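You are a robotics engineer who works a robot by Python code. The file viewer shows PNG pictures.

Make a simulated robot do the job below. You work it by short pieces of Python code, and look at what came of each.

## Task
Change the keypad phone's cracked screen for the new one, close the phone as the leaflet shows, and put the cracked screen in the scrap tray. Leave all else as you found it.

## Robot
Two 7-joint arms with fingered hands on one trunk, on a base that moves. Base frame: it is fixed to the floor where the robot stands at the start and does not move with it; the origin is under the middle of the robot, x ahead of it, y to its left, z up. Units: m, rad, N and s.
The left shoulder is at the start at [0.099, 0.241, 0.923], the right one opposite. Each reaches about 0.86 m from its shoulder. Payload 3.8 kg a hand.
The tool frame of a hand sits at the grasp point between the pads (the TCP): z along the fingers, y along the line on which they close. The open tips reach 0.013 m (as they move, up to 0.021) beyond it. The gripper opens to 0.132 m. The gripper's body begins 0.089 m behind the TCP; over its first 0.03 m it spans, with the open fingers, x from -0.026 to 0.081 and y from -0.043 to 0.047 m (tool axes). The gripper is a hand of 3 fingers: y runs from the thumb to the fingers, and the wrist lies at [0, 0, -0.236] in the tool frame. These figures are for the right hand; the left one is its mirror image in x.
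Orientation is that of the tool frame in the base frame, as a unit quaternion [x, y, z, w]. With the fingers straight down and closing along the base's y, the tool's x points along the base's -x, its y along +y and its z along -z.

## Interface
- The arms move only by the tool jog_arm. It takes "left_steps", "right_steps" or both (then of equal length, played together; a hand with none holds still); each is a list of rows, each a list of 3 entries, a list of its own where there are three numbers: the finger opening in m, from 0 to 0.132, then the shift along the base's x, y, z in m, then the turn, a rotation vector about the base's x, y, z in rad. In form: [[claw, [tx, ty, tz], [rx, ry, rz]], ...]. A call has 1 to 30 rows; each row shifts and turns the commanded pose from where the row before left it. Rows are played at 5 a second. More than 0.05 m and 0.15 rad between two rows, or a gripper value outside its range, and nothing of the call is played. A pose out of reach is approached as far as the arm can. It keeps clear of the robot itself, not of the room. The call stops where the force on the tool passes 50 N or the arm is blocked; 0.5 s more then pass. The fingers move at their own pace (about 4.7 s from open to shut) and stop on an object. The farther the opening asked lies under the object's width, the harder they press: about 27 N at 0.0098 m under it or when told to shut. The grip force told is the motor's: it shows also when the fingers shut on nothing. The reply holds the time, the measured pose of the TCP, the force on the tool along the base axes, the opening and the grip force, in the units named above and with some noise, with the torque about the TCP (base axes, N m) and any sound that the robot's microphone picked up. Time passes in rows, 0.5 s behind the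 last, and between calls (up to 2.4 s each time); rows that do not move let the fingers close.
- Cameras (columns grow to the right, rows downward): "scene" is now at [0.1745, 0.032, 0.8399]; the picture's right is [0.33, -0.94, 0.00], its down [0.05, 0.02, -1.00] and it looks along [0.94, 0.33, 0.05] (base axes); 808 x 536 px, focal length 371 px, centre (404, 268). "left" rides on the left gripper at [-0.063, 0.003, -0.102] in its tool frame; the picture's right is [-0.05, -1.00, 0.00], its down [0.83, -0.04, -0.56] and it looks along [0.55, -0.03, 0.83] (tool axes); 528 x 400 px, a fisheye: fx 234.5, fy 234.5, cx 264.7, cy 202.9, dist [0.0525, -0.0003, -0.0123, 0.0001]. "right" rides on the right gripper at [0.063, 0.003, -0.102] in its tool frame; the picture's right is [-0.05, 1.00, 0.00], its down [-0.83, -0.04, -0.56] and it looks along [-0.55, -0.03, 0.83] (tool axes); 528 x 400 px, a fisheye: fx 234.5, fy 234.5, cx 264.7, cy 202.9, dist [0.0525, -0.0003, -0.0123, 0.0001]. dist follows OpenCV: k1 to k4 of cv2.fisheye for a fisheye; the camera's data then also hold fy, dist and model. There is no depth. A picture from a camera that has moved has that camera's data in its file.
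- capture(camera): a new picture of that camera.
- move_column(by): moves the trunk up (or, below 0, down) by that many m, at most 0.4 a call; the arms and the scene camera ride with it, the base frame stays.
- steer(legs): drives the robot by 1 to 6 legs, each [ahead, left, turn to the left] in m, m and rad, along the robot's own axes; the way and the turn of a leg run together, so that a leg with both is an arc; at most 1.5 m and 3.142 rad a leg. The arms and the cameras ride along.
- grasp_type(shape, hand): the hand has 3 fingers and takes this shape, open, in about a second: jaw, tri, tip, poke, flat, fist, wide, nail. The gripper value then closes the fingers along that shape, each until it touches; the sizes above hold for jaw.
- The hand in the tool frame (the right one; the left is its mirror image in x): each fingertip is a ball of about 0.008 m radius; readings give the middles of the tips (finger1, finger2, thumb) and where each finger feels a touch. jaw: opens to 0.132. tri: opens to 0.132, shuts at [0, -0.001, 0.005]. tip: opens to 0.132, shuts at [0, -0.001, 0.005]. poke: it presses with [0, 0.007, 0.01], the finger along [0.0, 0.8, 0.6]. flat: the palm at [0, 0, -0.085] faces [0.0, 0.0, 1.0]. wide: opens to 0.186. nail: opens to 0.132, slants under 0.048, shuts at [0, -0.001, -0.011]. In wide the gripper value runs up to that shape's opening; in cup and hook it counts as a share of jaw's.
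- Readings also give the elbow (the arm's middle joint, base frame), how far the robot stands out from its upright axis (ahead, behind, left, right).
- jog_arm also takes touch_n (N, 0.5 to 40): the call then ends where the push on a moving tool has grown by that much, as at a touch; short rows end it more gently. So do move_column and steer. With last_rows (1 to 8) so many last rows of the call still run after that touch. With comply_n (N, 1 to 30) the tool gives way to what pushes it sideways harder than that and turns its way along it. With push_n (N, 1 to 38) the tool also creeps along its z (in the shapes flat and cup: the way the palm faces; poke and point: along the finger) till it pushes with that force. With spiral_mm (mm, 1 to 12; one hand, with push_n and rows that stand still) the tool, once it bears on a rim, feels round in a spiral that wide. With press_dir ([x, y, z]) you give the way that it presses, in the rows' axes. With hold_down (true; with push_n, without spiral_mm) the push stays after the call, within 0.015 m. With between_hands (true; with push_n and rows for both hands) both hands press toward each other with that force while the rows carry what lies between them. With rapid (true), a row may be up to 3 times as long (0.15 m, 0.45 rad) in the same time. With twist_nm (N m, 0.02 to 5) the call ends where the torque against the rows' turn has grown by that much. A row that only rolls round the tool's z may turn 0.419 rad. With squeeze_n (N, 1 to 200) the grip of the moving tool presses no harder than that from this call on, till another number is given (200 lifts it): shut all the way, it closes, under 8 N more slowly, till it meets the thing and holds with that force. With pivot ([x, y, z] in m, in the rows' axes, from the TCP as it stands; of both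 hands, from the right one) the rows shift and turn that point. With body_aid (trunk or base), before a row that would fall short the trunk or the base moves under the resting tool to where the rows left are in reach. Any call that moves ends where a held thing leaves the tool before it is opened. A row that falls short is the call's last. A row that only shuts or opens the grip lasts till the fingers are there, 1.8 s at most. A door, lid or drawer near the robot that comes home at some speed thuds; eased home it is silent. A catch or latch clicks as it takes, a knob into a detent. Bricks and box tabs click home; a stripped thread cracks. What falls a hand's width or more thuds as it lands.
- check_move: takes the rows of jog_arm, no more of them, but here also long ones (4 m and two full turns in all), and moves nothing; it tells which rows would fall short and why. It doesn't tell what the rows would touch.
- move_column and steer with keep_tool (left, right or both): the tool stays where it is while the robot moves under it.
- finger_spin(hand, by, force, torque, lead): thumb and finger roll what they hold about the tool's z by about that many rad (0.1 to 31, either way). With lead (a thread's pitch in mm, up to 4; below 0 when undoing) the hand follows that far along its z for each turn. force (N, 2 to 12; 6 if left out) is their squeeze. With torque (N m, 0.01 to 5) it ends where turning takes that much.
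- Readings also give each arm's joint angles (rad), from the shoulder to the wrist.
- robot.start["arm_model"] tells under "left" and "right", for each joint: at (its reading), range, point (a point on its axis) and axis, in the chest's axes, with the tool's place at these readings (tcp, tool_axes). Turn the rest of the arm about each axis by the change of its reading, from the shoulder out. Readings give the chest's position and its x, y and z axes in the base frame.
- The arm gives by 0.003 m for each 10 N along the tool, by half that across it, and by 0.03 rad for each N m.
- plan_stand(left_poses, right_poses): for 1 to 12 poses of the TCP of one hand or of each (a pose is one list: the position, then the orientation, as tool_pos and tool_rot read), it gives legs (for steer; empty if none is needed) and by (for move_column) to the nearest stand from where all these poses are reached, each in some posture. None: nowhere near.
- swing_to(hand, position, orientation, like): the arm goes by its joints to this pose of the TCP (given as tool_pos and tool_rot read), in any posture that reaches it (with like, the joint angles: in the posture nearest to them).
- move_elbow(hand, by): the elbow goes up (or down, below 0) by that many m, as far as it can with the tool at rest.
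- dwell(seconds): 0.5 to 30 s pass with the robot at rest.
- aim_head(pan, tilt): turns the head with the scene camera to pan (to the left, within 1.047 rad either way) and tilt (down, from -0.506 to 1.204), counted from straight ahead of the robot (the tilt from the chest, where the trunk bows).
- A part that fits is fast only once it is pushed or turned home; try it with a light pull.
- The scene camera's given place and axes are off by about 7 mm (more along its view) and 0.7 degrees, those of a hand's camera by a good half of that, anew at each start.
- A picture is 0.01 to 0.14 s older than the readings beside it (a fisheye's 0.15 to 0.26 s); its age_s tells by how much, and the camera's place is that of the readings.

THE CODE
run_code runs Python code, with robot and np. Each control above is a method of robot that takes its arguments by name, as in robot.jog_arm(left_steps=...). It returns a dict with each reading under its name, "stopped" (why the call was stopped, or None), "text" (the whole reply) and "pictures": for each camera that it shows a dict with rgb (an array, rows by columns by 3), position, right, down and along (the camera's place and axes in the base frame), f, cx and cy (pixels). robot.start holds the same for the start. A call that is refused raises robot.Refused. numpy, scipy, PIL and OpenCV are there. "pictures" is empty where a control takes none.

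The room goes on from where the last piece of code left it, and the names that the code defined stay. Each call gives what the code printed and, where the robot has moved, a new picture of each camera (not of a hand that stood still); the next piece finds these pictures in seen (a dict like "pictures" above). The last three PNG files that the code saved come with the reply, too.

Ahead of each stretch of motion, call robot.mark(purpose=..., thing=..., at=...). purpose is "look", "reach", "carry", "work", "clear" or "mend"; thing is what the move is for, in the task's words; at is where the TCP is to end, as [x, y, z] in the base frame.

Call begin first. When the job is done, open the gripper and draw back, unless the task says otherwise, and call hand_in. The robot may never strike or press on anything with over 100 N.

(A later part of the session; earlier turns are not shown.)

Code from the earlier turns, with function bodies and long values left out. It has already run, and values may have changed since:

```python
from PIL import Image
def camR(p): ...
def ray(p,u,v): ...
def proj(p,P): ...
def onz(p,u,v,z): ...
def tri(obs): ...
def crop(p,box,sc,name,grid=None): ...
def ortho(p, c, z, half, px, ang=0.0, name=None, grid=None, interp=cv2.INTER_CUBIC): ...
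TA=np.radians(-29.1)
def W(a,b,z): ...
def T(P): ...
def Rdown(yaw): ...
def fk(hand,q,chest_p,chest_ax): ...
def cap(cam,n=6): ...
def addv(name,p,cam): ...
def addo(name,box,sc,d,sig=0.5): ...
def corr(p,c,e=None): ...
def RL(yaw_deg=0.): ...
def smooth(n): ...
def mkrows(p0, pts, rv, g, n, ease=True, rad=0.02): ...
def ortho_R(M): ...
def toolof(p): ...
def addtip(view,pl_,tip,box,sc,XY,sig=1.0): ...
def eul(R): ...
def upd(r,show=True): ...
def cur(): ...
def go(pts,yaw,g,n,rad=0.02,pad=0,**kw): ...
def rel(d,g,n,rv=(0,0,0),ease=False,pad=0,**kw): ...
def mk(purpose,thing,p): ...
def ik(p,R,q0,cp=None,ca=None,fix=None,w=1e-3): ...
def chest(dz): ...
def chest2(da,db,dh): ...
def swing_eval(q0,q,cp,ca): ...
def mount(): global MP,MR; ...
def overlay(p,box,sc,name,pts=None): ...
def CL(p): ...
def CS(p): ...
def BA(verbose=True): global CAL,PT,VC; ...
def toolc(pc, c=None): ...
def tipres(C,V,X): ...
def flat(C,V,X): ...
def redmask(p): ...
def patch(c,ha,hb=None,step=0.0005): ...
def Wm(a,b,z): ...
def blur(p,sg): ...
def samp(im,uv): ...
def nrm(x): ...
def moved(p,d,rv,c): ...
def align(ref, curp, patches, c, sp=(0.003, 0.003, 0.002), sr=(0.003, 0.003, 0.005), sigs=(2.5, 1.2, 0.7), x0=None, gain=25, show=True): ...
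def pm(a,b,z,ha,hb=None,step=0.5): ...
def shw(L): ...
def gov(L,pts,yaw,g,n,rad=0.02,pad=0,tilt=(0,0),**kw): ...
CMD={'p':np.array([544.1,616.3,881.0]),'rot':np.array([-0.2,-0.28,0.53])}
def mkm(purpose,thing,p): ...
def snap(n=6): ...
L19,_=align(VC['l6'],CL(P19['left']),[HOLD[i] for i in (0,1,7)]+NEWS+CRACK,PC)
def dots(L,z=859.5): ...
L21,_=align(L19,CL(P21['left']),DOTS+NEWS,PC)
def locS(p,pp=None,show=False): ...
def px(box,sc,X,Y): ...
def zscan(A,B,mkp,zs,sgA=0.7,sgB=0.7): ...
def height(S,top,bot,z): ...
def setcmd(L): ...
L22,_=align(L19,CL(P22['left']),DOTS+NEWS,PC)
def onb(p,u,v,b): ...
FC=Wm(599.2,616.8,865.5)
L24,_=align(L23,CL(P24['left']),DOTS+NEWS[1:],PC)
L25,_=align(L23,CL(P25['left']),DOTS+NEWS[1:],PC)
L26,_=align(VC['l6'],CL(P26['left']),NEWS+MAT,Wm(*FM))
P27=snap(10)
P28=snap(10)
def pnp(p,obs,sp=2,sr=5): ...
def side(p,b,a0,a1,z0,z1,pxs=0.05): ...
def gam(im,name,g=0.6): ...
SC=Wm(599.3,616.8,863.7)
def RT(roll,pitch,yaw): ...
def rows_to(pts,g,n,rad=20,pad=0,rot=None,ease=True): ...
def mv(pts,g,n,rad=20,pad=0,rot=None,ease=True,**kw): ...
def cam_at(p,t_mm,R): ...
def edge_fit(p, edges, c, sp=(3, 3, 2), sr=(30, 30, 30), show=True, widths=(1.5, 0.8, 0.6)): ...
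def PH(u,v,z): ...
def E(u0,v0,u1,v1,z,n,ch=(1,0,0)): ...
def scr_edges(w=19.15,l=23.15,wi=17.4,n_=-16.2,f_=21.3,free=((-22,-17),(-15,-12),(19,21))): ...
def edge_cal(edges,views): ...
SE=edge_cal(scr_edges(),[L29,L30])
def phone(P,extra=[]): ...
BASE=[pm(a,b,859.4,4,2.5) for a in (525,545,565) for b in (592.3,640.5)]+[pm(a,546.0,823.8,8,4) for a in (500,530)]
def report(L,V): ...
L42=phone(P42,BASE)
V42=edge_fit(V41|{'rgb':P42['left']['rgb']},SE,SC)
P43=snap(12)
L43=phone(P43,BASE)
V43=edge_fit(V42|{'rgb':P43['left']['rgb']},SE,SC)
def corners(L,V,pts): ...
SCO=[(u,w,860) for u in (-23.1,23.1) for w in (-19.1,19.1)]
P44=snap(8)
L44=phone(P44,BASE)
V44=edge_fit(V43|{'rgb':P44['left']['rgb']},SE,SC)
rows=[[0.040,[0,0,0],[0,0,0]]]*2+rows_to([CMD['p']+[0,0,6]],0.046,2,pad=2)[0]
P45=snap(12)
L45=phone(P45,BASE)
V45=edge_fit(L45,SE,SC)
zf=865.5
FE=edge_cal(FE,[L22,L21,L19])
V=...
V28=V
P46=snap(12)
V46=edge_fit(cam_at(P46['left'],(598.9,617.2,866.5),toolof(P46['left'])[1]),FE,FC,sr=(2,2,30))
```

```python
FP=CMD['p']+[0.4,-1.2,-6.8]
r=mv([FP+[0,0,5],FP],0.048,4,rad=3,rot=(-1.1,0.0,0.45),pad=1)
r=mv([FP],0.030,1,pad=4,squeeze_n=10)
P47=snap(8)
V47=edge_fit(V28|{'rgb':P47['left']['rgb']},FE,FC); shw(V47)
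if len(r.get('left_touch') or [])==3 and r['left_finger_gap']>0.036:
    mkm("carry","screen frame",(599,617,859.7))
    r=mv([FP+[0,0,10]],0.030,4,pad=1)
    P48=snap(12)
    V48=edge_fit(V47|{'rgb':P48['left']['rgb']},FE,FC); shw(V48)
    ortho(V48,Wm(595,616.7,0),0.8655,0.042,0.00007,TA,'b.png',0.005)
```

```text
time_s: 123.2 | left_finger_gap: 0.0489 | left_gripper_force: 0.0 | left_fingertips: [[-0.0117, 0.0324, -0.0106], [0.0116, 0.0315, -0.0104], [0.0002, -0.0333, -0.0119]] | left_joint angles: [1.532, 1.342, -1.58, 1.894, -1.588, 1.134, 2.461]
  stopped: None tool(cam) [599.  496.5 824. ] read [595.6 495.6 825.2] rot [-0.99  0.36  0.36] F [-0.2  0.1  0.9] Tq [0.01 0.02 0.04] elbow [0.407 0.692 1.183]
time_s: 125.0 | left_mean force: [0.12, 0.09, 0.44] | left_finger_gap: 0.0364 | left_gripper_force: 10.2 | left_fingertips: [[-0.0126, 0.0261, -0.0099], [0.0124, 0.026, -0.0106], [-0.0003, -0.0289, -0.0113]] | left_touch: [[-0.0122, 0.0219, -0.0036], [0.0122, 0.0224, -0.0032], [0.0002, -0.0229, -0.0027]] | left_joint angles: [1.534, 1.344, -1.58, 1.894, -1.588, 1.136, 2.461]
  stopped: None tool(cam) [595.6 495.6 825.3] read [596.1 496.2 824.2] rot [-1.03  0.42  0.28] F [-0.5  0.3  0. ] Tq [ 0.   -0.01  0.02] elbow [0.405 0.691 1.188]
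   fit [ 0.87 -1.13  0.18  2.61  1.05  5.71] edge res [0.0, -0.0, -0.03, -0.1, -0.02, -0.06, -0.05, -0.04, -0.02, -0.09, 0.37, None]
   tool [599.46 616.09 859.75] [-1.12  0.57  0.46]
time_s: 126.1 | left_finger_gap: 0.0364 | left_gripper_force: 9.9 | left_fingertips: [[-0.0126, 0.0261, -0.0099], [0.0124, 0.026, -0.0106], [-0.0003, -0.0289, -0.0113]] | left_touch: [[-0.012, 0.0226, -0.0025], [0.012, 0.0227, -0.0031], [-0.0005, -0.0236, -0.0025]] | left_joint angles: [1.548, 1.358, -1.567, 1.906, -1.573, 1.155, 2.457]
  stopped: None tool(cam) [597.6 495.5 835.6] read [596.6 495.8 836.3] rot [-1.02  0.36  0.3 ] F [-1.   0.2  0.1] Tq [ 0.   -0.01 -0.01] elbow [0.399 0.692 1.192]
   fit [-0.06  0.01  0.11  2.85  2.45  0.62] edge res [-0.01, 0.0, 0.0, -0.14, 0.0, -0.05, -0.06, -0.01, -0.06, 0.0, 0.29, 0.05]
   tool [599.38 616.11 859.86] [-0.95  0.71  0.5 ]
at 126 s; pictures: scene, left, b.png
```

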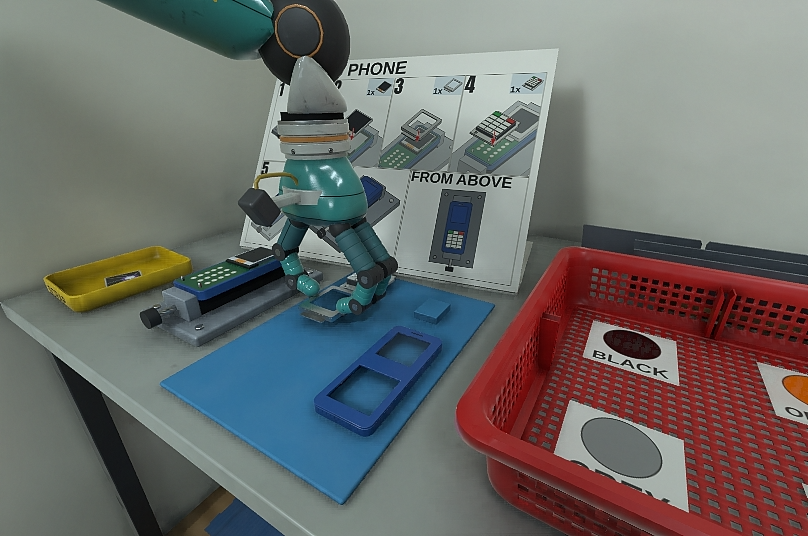

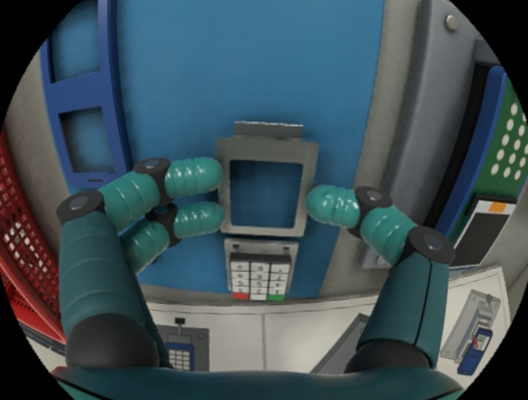

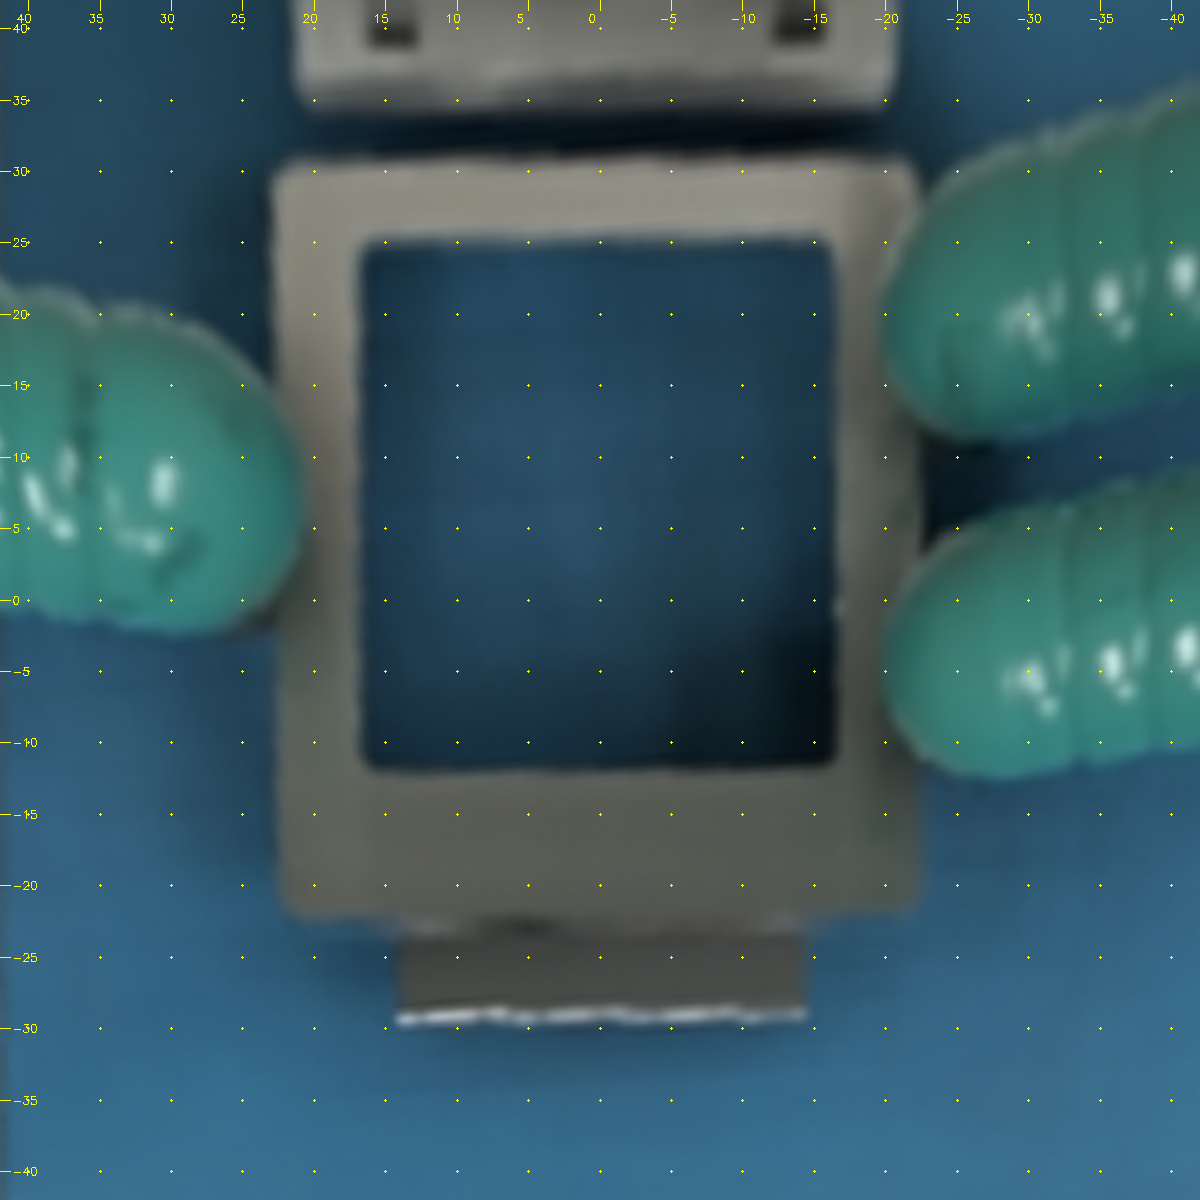

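```python
r=mv([FP+[0,0,58],(599.2,616.4,885),(599.2,616.4,866.3)],0.030,16,rad=22,rot=(-1.1,0.3,0.5),pad=3)
P49=snap(12)
L49=phone(P49,BASE)
FE2=[e for i,e in enumerate(FE) if i not in (2,3,4,5)]
V49=edge_fit(V48|{'rgb':P49['left']['rgb']},FE,FC,widths=(0.5,0.4),sp=(.5,.5,.3),sr=(5,5,5))
d,dr=report(L49,V48); d,dr=report(L49,V49)
FCO=[(u,w,860) for u in (-26.4,26.4) for w in (-22.3,22.3)]
corners(L49,V49,FCO)
crop(P49['scene'],(195,215,315,295),12,'a.png',10)
gam(ortho(V49,Wm(595,616.7,0),0.8655,0.042,0.00007,TA,None,0.005),'b.png',0.8)
```

```text
time_s: 130.0 | left_mean force: [-0.08, 0.27, -0.15] | left_finger_gap: 0.0364 | left_gripper_force: 10.2 | left_fingertips: [[-0.0126, 0.0261, -0.0099], [0.0124, 0.026, -0.0106], [-0.0003, -0.0289, -0.0113]] | left_touch: [[-0.0122, 0.0215, -0.0031], [0.0121, 0.022, -0.0037], [-0.0003, -0.0233, -0.0021]] | left_joint angles: [1.527, 1.576, -1.559, 1.763, -1.422, 1.175, 2.063]
  stopped: None tool(cam) [600.5 617.2 866.7] read [599.6 616.4 868. ] rot [-1.    0.35  0.4 ] F [ 0.6 -0.5 -1.1] Tq [-0.02 -0.02 -0.01] elbow [0.345 0.727 1.214]
   fit [-0.09 -0.08  0.23  0.39 -2.83  0.65] edge res [-0.0, 0.01, 0.25, 0.21, 0.1, 0.05, 0.05, 0.08, 0.04, 0.25, 0.0, -0.01]
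  tool [599.17 616.76 866.18] [-0.99  0.32  0.37] | home [599.38 616.11 859.86] [-0.95  0.71  0.5 ] | to go [ 0.21 -0.66 -6.32] [0.04 0.39 0.13]
  tool [599.17 616.76 866.18] [-0.99  0.32  0.37] | home [599.31 616.03 860.08] [-0.93  0.55  0.53] | to go [ 0.14 -0.73 -6.09] [0.06 0.23 0.17]
   corner (-26.4, -22.3) [-0.2   0.8   6.01]
   corner (-26.4, 22.3) [-0.07  0.8   5.96]
   corner (26.4, -22.3) [-0.2   0.65  6.23]
   corner (26.4, 22.3) [-0.07  0.65  6.18]
at 130 s; pictures: scene, left, a.png, b.png
```

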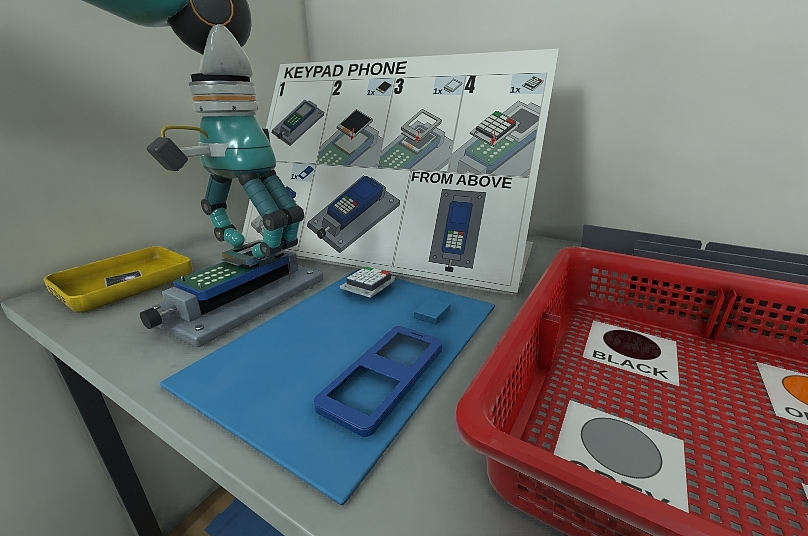

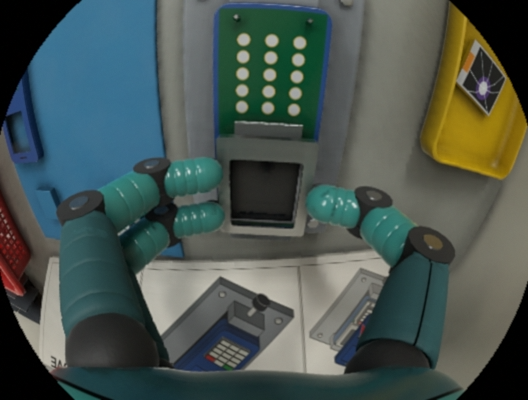

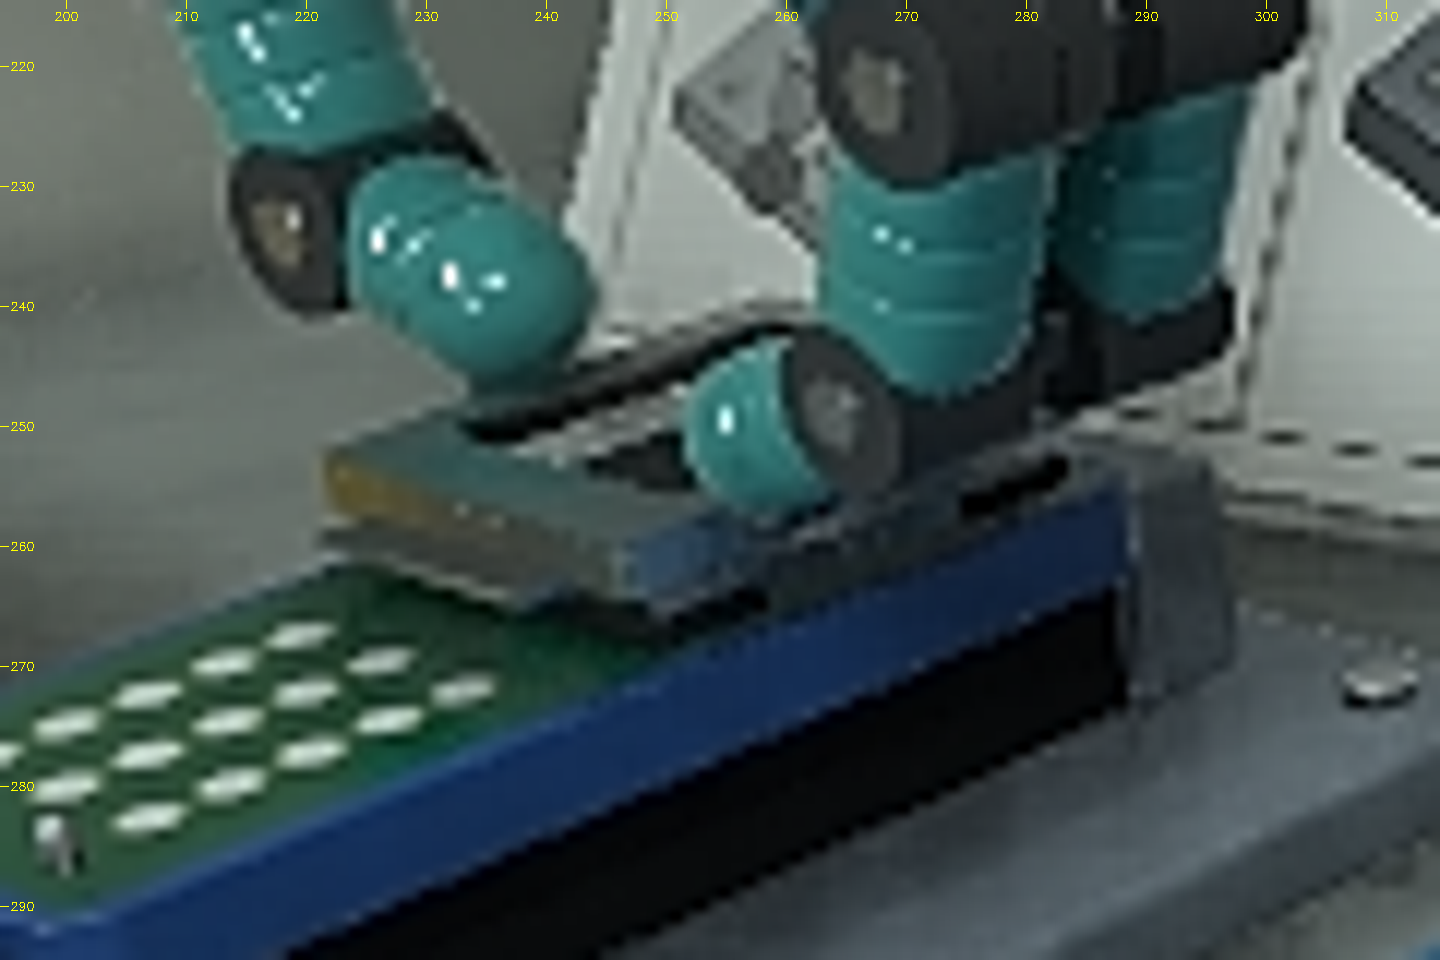

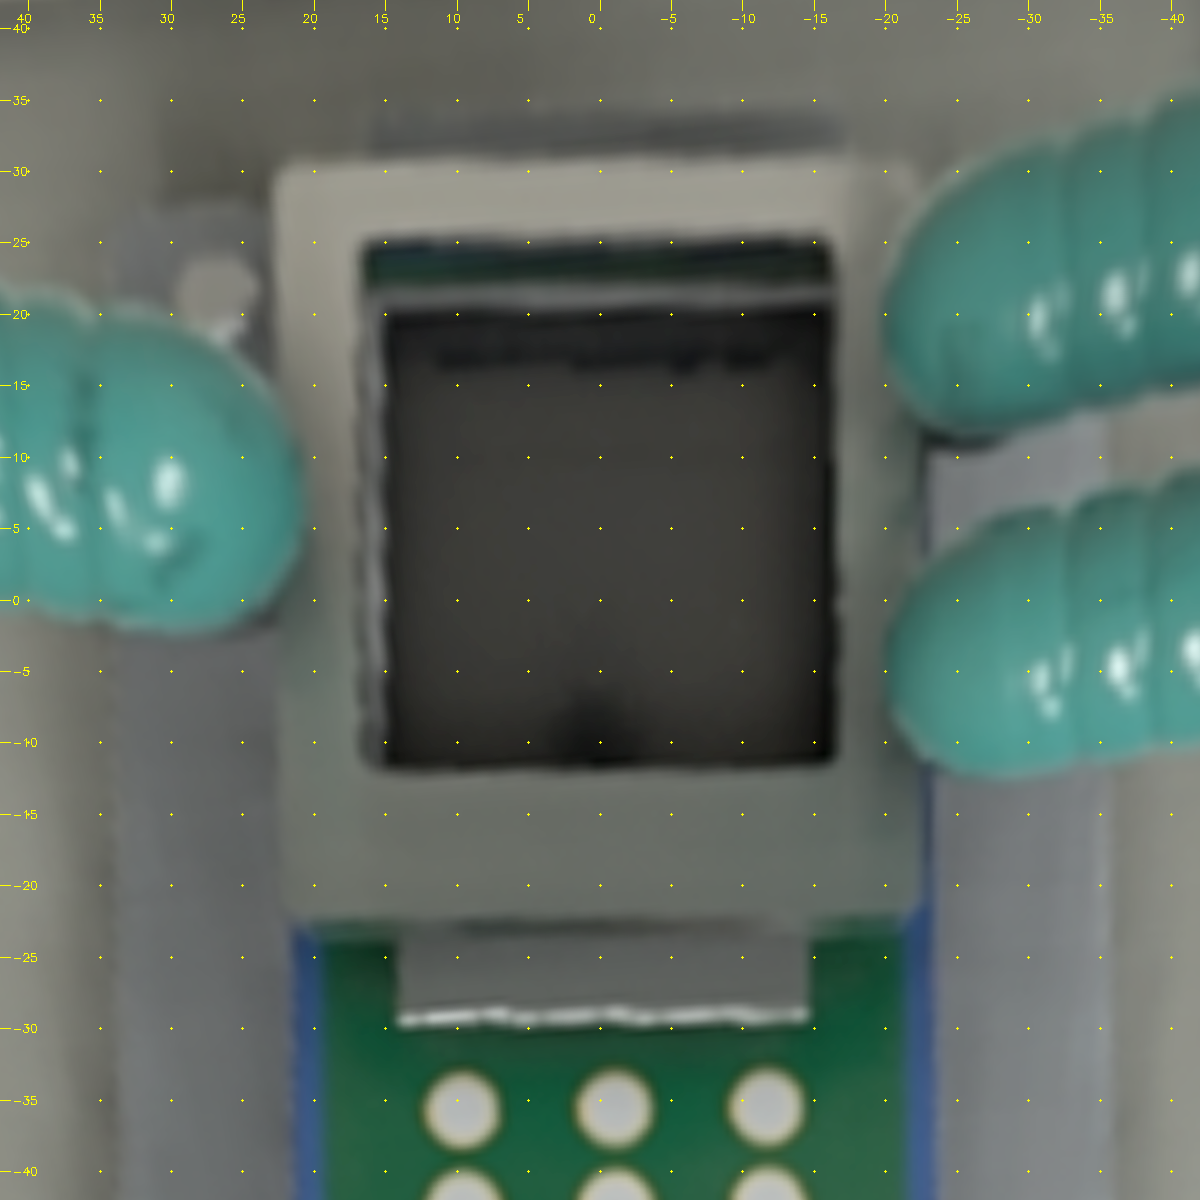

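```python
r=mv([CMD['p']+[0.2,-0.7,-3.2]],0.030,3,pad=3)
P50=snap(12)
L50=phone(P50,BASE)
V50=edge_fit(V49|{'rgb':P50['left']['rgb']},FE,FC,widths=(0.5,0.4),sp=(.5,.5,.3),sr=(5,5,5))
d,dr=report(L50,V50); corners(L50,V50,FCO)
```

```text
time_s: 131.3 | left_mean force: [0.04, 0.28, 0.04] | left_finger_gap: 0.0364 | left_gripper_force: 9.9 | left_fingertips: [[-0.0126, 0.0261, -0.0099], [0.0124, 0.026, -0.0106], [-0.0003, -0.0289, -0.0113]] | left_touch: [[-0.0123, 0.0219, -0.0029], [0.0118, 0.0212, -0.0033], [-0.0009, -0.0229, -0.0024]] | left_joint angles: [1.522, 1.571, -1.56, 1.759, -1.428, 1.168, 2.065]
  stopped: None tool(cam) [601.4 616.9 864. ] read [600.9 617.1 863.7] rot [-1.05  0.39  0.34] F [-0.9  0.1 -0.3] Tq [-0.01  0.02  0.  ] elbow [0.345 0.727 1.213]
   fit [-0.12  0.1   0.25 -0.04  3.13  1.24] edge res [0.0, 0.0, -0.0, -0.03, 0.09, -0.01, 0.01, 0.0, 0.22, 0.36, -0.1, -0.04]
  tool [599.71 615.83 862.8 ] [-1.04  0.38  0.36] | home [599.17 616.13 860.33] [-0.93  0.73  0.61] | to go [-0.53  0.3  -2.47] [0.1  0.35 0.24]
   corner (-26.4, -22.3) [ 0.44 -0.19  2.35]
   corner (-26.4, 22.3) [ 0.63 -0.19  2.27]
   corner (26.4, -22.3) [ 0.44 -0.41  2.68]
   corner (26.4, 22.3) [ 0.63 -0.41  2.59]
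at 131 s; pictures: scene, left
```

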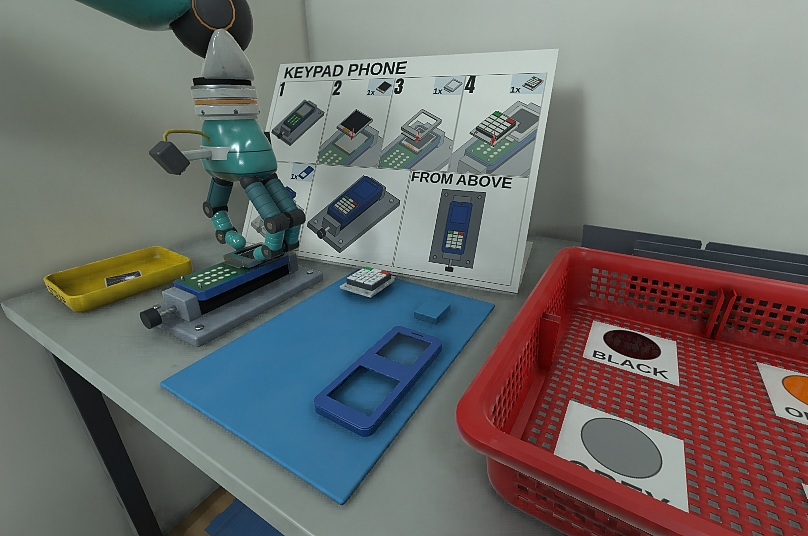

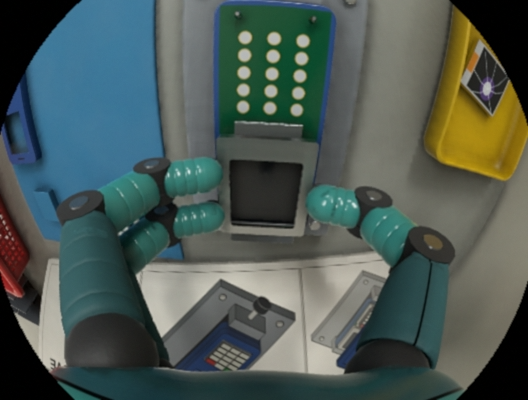

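```python
r=mv([CMD['p']+[-0.35,0.25,-0.5],CMD['p']+[-0.35,0.25,-2.2]],0.030,3,rad=0.2,pad=3,ease=False)
P51=snap(12)
L51=phone(P51,BASE)
V51=edge_fit(V48|{'rgb':P51['left']['rgb']},FE,FC,widths=(0.7,0.5),sp=(.5,.5,.5),sr=(20,20,10))
d,dr=report(L51,V51); corners(L51,V51,FCO)
crop(P51['scene'],(195,215,315,295),12,'a.png',10)
gam(ortho(L51,Wm(595,616.7,0),0.8655,0.042,0.00007,TA,None,0.005),'b.png',0.8)
```

```text
time_s: 132.6 | left_mean force: [0.9, 0.73, 0.43] | left_finger_gap: 0.0363 | left_gripper_force: 10.1 | left_fingertips: [[-0.0126, 0.0261, -0.0099], [0.0124, 0.026, -0.0106], [-0.0003, -0.0289, -0.0113]] | left_touch: [[-0.0117, 0.0227, -0.0027], [0.0119, 0.0216, -0.0032], [-0.0004, -0.0228, -0.0028]] | left_joint angles: [1.517, 1.569, -1.562, 1.759, -1.431, 1.162, 2.066] | heard: snap
  stopped: None tool(cam) [601.9 615.6 861.4] read [600.2 615.7 861.9] rot [-0.94  0.4   0.42] F [ 1.3  1.6 -0.7] Tq [ 0.05  0.02 -0.02] elbow [0.347 0.725 1.212]
   fit [ 0.01 -0.01  0.08 -1.31 -5.29  0.61] edge res [-0.0, -0.01, 0.05, -0.02, 0.04, -0.01, 0.0, 0.02, -0.05, 0.1, -0.05, 0.05]
  tool [599.33 616.   860.28] [-0.99  0.36  0.36] | home [599.42 616.09 859.94] [-1.03  0.41  0.53] | to go [ 0.1   0.09 -0.34] [-0.04  0.05  0.17]
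   corner (-26.4, -22.3) [-0.16 -0.01  0.3 ]
   corner (-26.4, 22.3) [-0.03 -0.01  0.33]
   corner (26.4, -22.3) [-0.16 -0.17  0.34]
   corner (26.4, 22.3) [-0.03 -0.17  0.38]
at 133 s; pictures: scene, a.png, b.png
```

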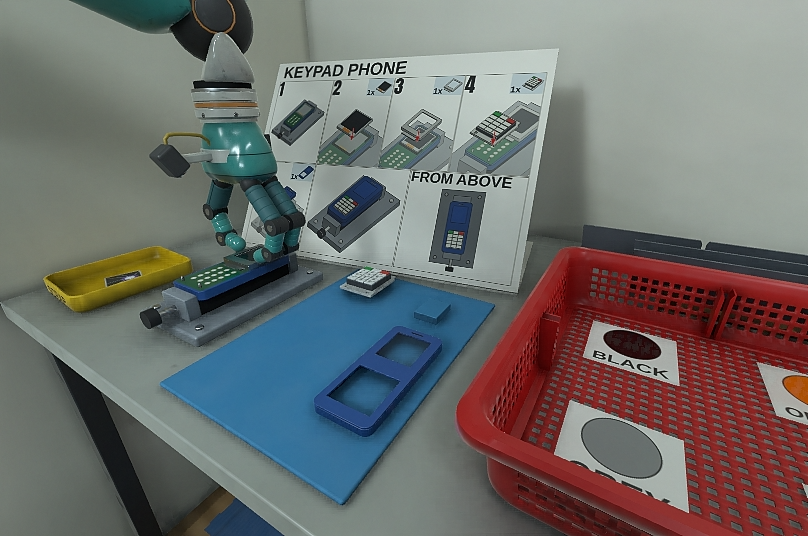

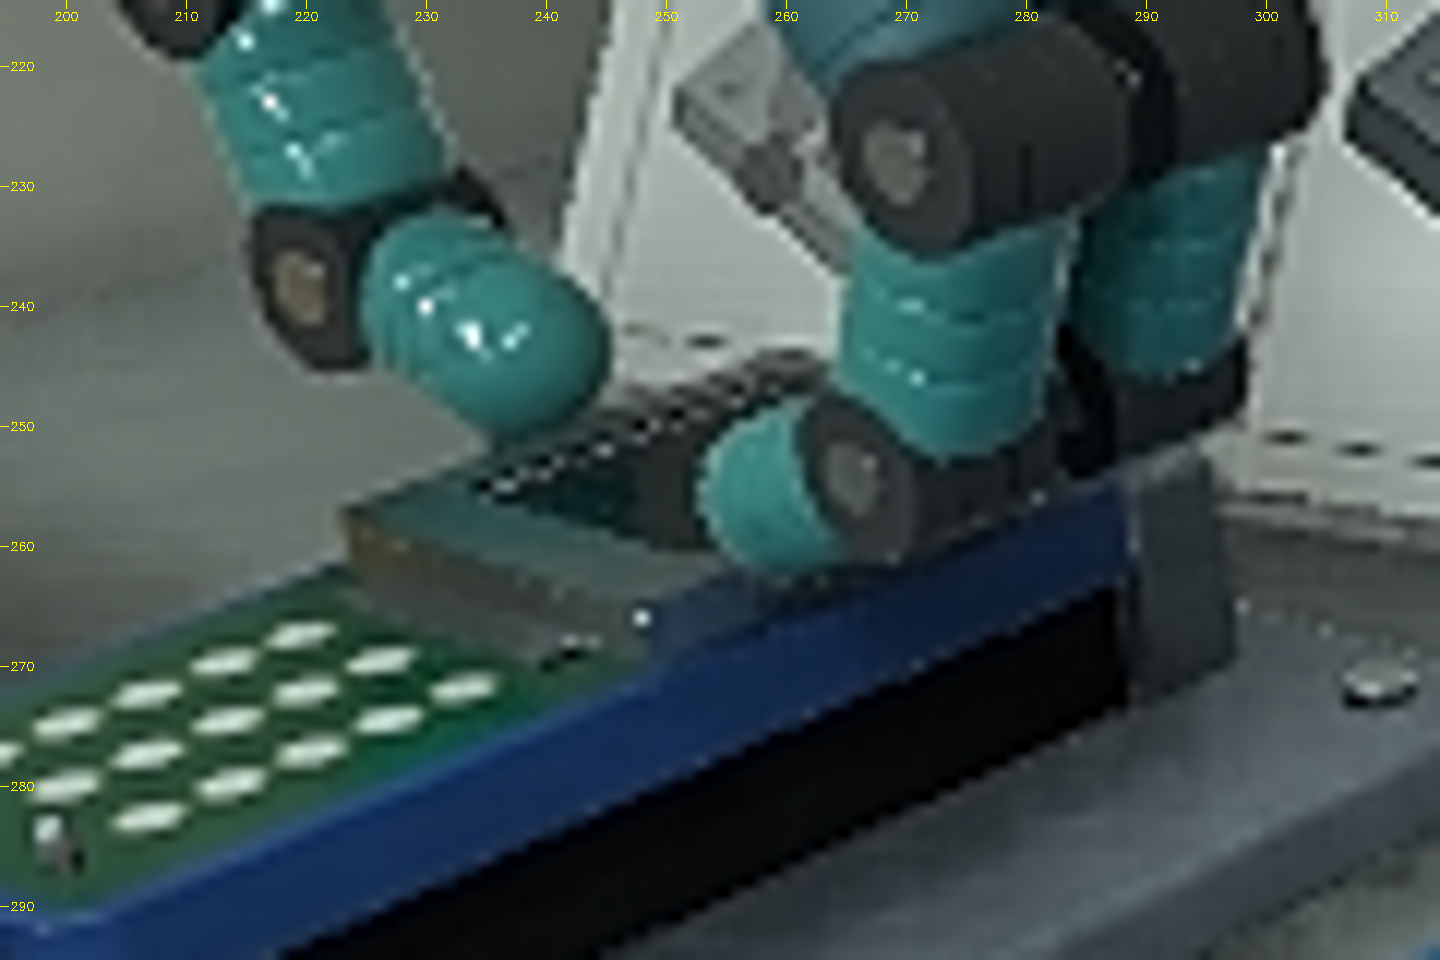

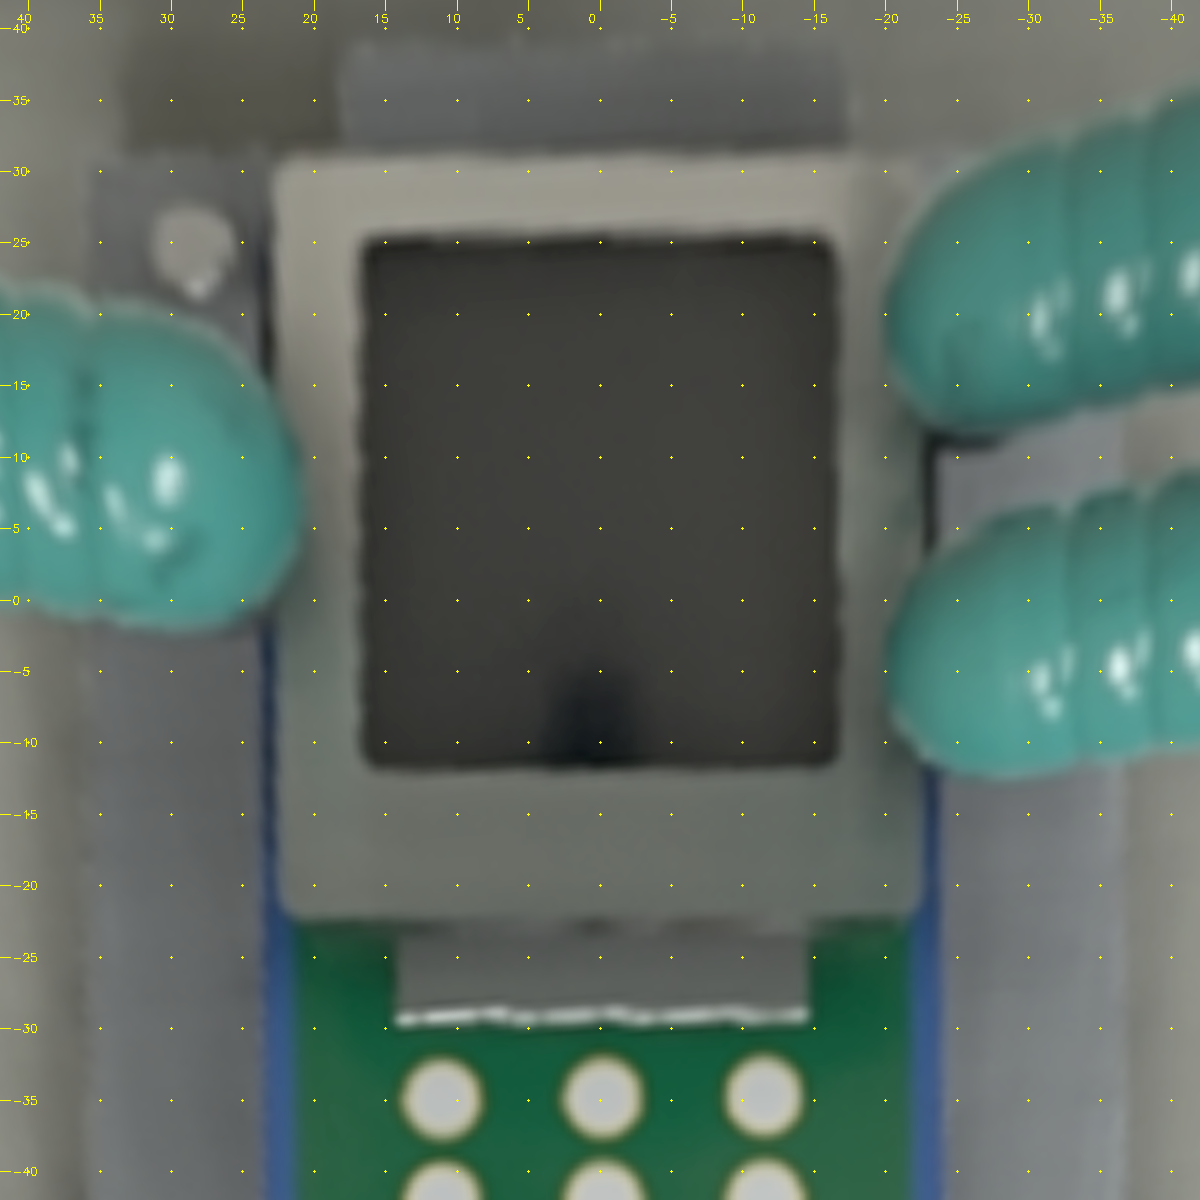

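```python
Z0=CMD['p'].copy()
mkm("work","screen frame",Z0+[0,0,-2])
r=mv([Z0+[0.1,0.1,-2.0]],0.030,3,pad=3)
P52=snap(8)
L52=phone(P52,BASE); V52=edge_fit(V51|{'rgb':P52['left']['rgb']},FE,FC,widths=(0.7,0.5),sp=(.5,.5,.5),sr=(20,20,10))
d,dr=report(L52,V52); corners(L52,V52,FCO)
```

```text
time_s: 133.9 | left_mean force: [0.59, 1.21, 2.88] | left_finger_gap: 0.0366 | left_gripper_force: 10.1 | left_fingertips: [[-0.0126, 0.0261, -0.0099], [0.0124, 0.026, -0.0106], [-0.0003, -0.0289, -0.0113]] | left_touch: [[-0.0118, 0.0222, -0.0028], [0.0118, 0.0225, -0.003], [-0.0002, -0.0236, -0.0033]] | left_joint angles: [1.517, 1.567, -1.56, 1.758, -1.431, 1.162, 2.066]
  stopped: None tool(cam) [601.9 615.7 861.3] read [600.2 615.7 861.8] rot [-0.96  0.37  0.4 ] F [-0.4  1.8  3.2] Tq [ 0.06 -0.02  0.  ] elbow [0.347 0.725 1.212]
   fit [ 0.01 -0.   -0.07 -0.11 -0.49 -0.19] edge res [-0.0, 0.01, 0.05, -0.0, -0.0, -0.0, 0.02, 0.03, -0.1, 0.05, -0.0, 0.05]
  tool [599.39 616.1  859.99] [-1.03  0.37  0.37] | home [599.43 616.09 859.87] [-1.04  0.38  0.52] | to go [ 0.05 -0.01 -0.12] [-0.01  0.02  0.15]
   corner (-26.4, -22.3) [-0.1   0.08  0.11]
   corner (-26.4, 22.3) [0.01 0.08 0.11]
   corner (26.4, -22.3) [-0.1  -0.06  0.13]
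   corner (26.4, 22.3) [ 0.01 -0.06  0.13]
at 134 s; pictures: scene
```

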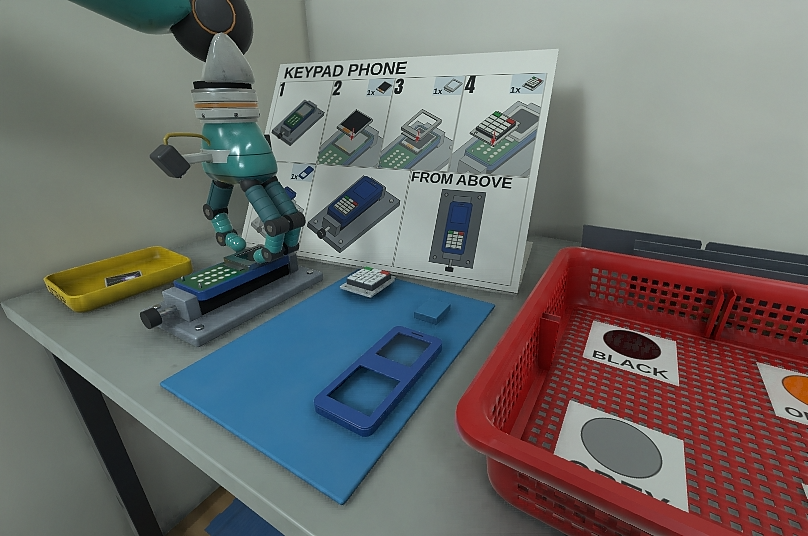

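```python
r=mv([Z0+[0.1,0.2,-3.8]],0.030,2,pad=2)
r=mv([Z0+[0.1,0.2,1.2]],0.030,4,pad=4)
P53=snap(8)
L53=phone(P53,BASE); V53=edge_fit(V52|{'rgb':P53['left']['rgb']},FE,FC,widths=(0.7,0.5),sp=(.5,.5,.5),sr=(20,20,10))
d,dr=report(L53,V53); corners(L53,V53,FCO)
```

```text
time_s: 134.8 | left_mean force: [-0.2, 1.73, 6.8] | left_finger_gap: 0.0365 | left_gripper_force: 10.4 | left_fingertips: [[-0.0124, 0.0251, -0.0115], [0.0124, 0.026, -0.0106], [-0.0001, -0.029, -0.0119]] | left_touch: [[-0.0124, 0.0223, -0.0034], [0.012, 0.0222, -0.0026], [0.0, -0.0231, -0.0041]] | left_joint angles: [1.515, 1.567, -1.56, 1.758, -1.431, 1.161, 2.065]
  stopped: None tool(cam) [601.9 615.7 861.2] read [600.2 615.7 861.6] rot [-0.99  0.29  0.41] F [-1.8  1.   5.9] Tq [-0.01  0.    0.  ] elbow [0.347 0.725 1.212]
time_s: 136.5 | left_mean force: [-0.02, 0.17, -1.15] | left_finger_gap: 0.0364 | left_gripper_force: 9.7 | left_fingertips: [[-0.0121, 0.0268, -0.0098], [0.0118, 0.0258, -0.0109], [0.0001, -0.0275, -0.0112]] | left_touch: [[-0.0119, 0.0223, -0.003], [0.0118, 0.0226, -0.003], [0.0001, -0.0235, -0.003]] | left_joint angles: [1.518, 1.571, -1.557, 1.761, -1.429, 1.168, 2.065] | heard: pop
  stopped: None tool(cam) [601.3 615.9 863.2] read [601.2 615.4 863.7] rot [-1.02  0.38  0.33] F [-0.7  1.2 -0.6] Tq [-0.01 -0.    0.01] elbow [0.342 0.727 1.212]
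   fit [-0.16  0.22  0.57 -3.96  5.    0.97] edge res [-0.01, 0.01, 0.01, 0.02, 0.04, 0.03, 0.06, 0.05, 0.06, 0.18, -0.13, 0.1]
  tool [599.48 616.02 862.39] [-1.03  0.31  0.34] | home [599.25 616.29 860.43] [-1.26  0.67  0.58] | to go [-0.23  0.27 -1.96] [-0.23  0.36  0.23]
   corner (-26.4, -22.3) [ 0.15 -0.16  1.7 ]
   corner (-26.4, 22.3) [ 0.32 -0.16  1.88]
   corner (26.4, -22.3) [ 0.15 -0.37  2.04]
   corner (26.4, 22.3) [ 0.32 -0.37  2.22]
at 137 s; pictures: scene
```

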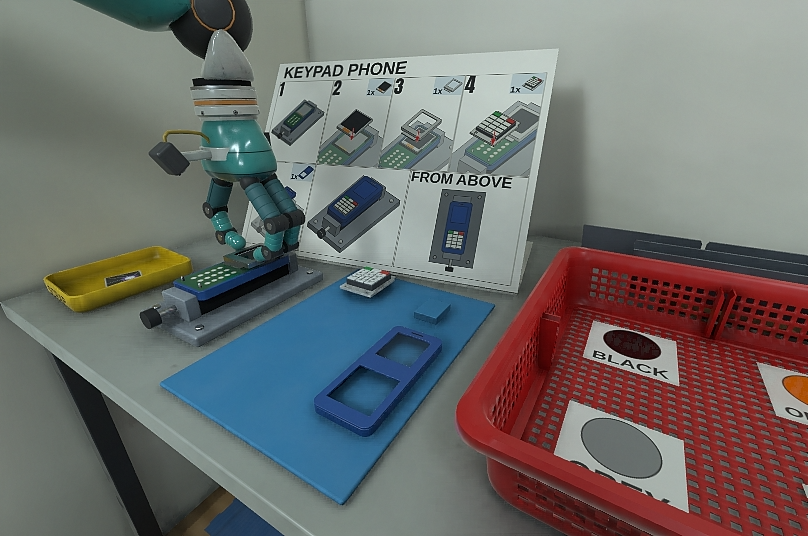

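```python
mkm("mend","screen frame",Z0+[0,0.2,-3.5])
r=mv([Z0+[0.0,0.25,4.5]],0.030,2,pad=1)
r=mv([Z0+[0.0,0.25,-0.3]],0.030,5,pad=2)
P54=snap(8)
L54=phone(P54,BASE); V54=edge_fit(V52|{'rgb':P54['left']['rgb']},FE,FC,widths=(0.7,0.5),sp=(.5,.5,.5),sr=(20,20,10))
d,dr=report(L54,V54); corners(L54,V54,FCO)
```

```text
time_s: 137.2 | left_finger_gap: 0.0364 | left_gripper_force: 9.8 | left_fingertips: [[-0.0121, 0.0268, -0.0098], [0.0118, 0.0258, -0.0109], [0.0001, -0.0275, -0.0112]] | left_touch: [[-0.0117, 0.0218, -0.0028], [0.0114, 0.0219, -0.0029], [-0.0005, -0.023, -0.0029]] | left_joint angles: [1.52, 1.574, -1.555, 1.763, -1.426, 1.173, 2.065]
  stopped: None tool(cam) [598.9 616.5 864.8] read [599.9 615.9 866.2] rot [-1.07  0.39  0.33] F [-0.6  0.4 -0.8] Tq [-0.05 -0.04 -0.01] elbow [0.344 0.727 1.216]
time_s: 138.7 | left_mean force: [-0.07, 0.45, 1.29] | left_finger_gap: 0.036 | left_gripper_force: 10.4 | left_fingertips: [[-0.0121, 0.0268, -0.0098], [0.0118, 0.0258, -0.0109], [0.0001, -0.0275, -0.0112]] | left_touch: [[-0.0128, 0.0214, -0.003], [0.0111, 0.0221, -0.0033], [-0.0001, -0.023, -0.0037]] | left_joint angles: [1.513, 1.569, -1.557, 1.759, -1.431, 1.164, 2.065] | heard: snap
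  stopped: None tool(cam) [600.8 615.8 861.6] read [599.9 617.1 860.8] rot [-1.    0.4   0.35] F [ 0.4  0.3 -0.1] Tq [ 0.01 -0.    0.01] elbow [0.343 0.725 1.212]
   fit [-0.08  0.2   0.37 -2.5   1.65  1.19] edge res [-0.04, 0.0, 0.0, -0.01, 0.05, 0.04, -0.0, 0.03, -0.01, 0.15, 0.0, 0.14]
  tool [599.48 616.04 860.84] [-1.02  0.35  0.36] | home [599.34 616.28 860.24] [-1.18  0.48  0.59] | to go [-0.13  0.24 -0.6 ] [-0.16  0.13  0.22]
   corner (-26.4, -22.3) [ 0.05 -0.14  0.48]
   corner (-26.4, 22.3) [ 0.22 -0.14  0.61]
   corner (26.4, -22.3) [ 0.05 -0.35  0.6 ]
   corner (26.4, 22.3) [ 0.22 -0.34  0.72]
at 139 s; pictures: scene
```

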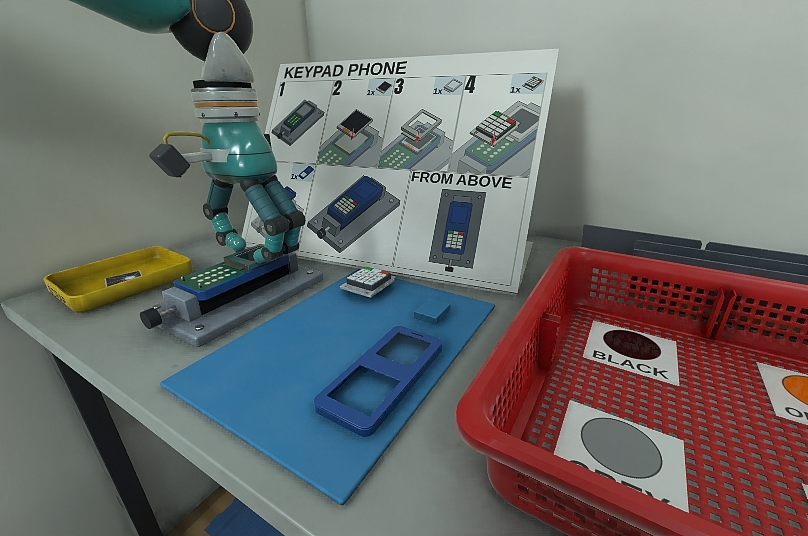

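```python
import inspect
mkm('work','screen frame',Z0+[0.05,0.25,-3.2])
r=mv([Z0+[0.05,0.25,-3.2]],0.030,3,pad=2)
P55=snap()
L55=phone(P55,BASE) if False else None
```

```text
time_s: 139.8 | left_mean force: [0.23, 1.27, 5.68] | left_finger_gap: 0.0365 | left_gripper_force: 9.9 | left_fingertips: [[-0.0121, 0.0268, -0.0098], [0.0116, 0.0265, -0.0109], [-0.0002, -0.0283, -0.0116]] | left_touch: [[-0.0118, 0.022, -0.0029], [0.011, 0.0216, -0.0035], [-0.0004, -0.0226, -0.0033]] | left_joint angles: [1.511, 1.567, -1.557, 1.758, -1.431, 1.161, 2.065]
  stopped: None tool(cam) [600.5 615.2 859.7] read [599.9 617.1 860.3] rot [-1.05  0.19  0.33] F [0.3 1.4 6.1] Tq [-0.    0.02  0.  ] elbow [0.343 0.725 1.212]
at 140 s; pictures: scene
```

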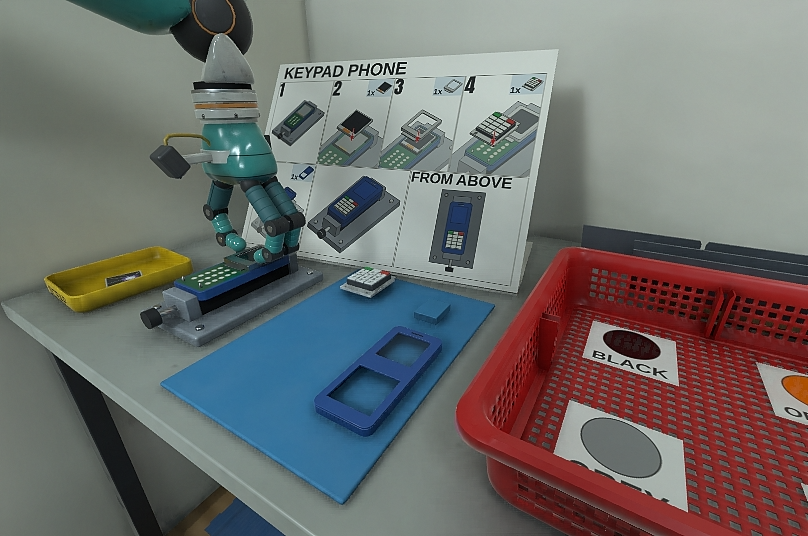

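```python
L55=phone(P55,BASE)
V55=edge_fit(L55,FE,FC); report(L55,V55); corners(L55,V55,FCO)
Image.fromarray(P55['left']['rgb'].astype(np.uint8)).resize((1584,1200),Image.BICUBIC).save('l55.png')
```

```text
fit [ 0.07 -0.01 -0.18 -0.25  1.11  2.84] edge res [-0.0, -0.0, 0.05, 0.01, -0.0, -0.0, 0.05, 0.04, -0.05, 0.1, -0.05, 0.15]
  tool [599.4  616.2  859.97] [-1.07  0.21  0.38] | home [599.47 616.19 859.78] [-1.08  0.27  0.54] | to go [ 0.06 -0.01 -0.18] [-0.01  0.06  0.16]
   corner (-26.4, -22.3) [-0.13  0.08  0.15]
   corner (-26.4, 22.3) [-0.    0.08  0.16]
   corner (26.4, -22.3) [-0.13 -0.07  0.21]
   corner (26.4, 22.3) [ 0.   -0.07  0.22]
at 140 s; pictures: l55.png
```

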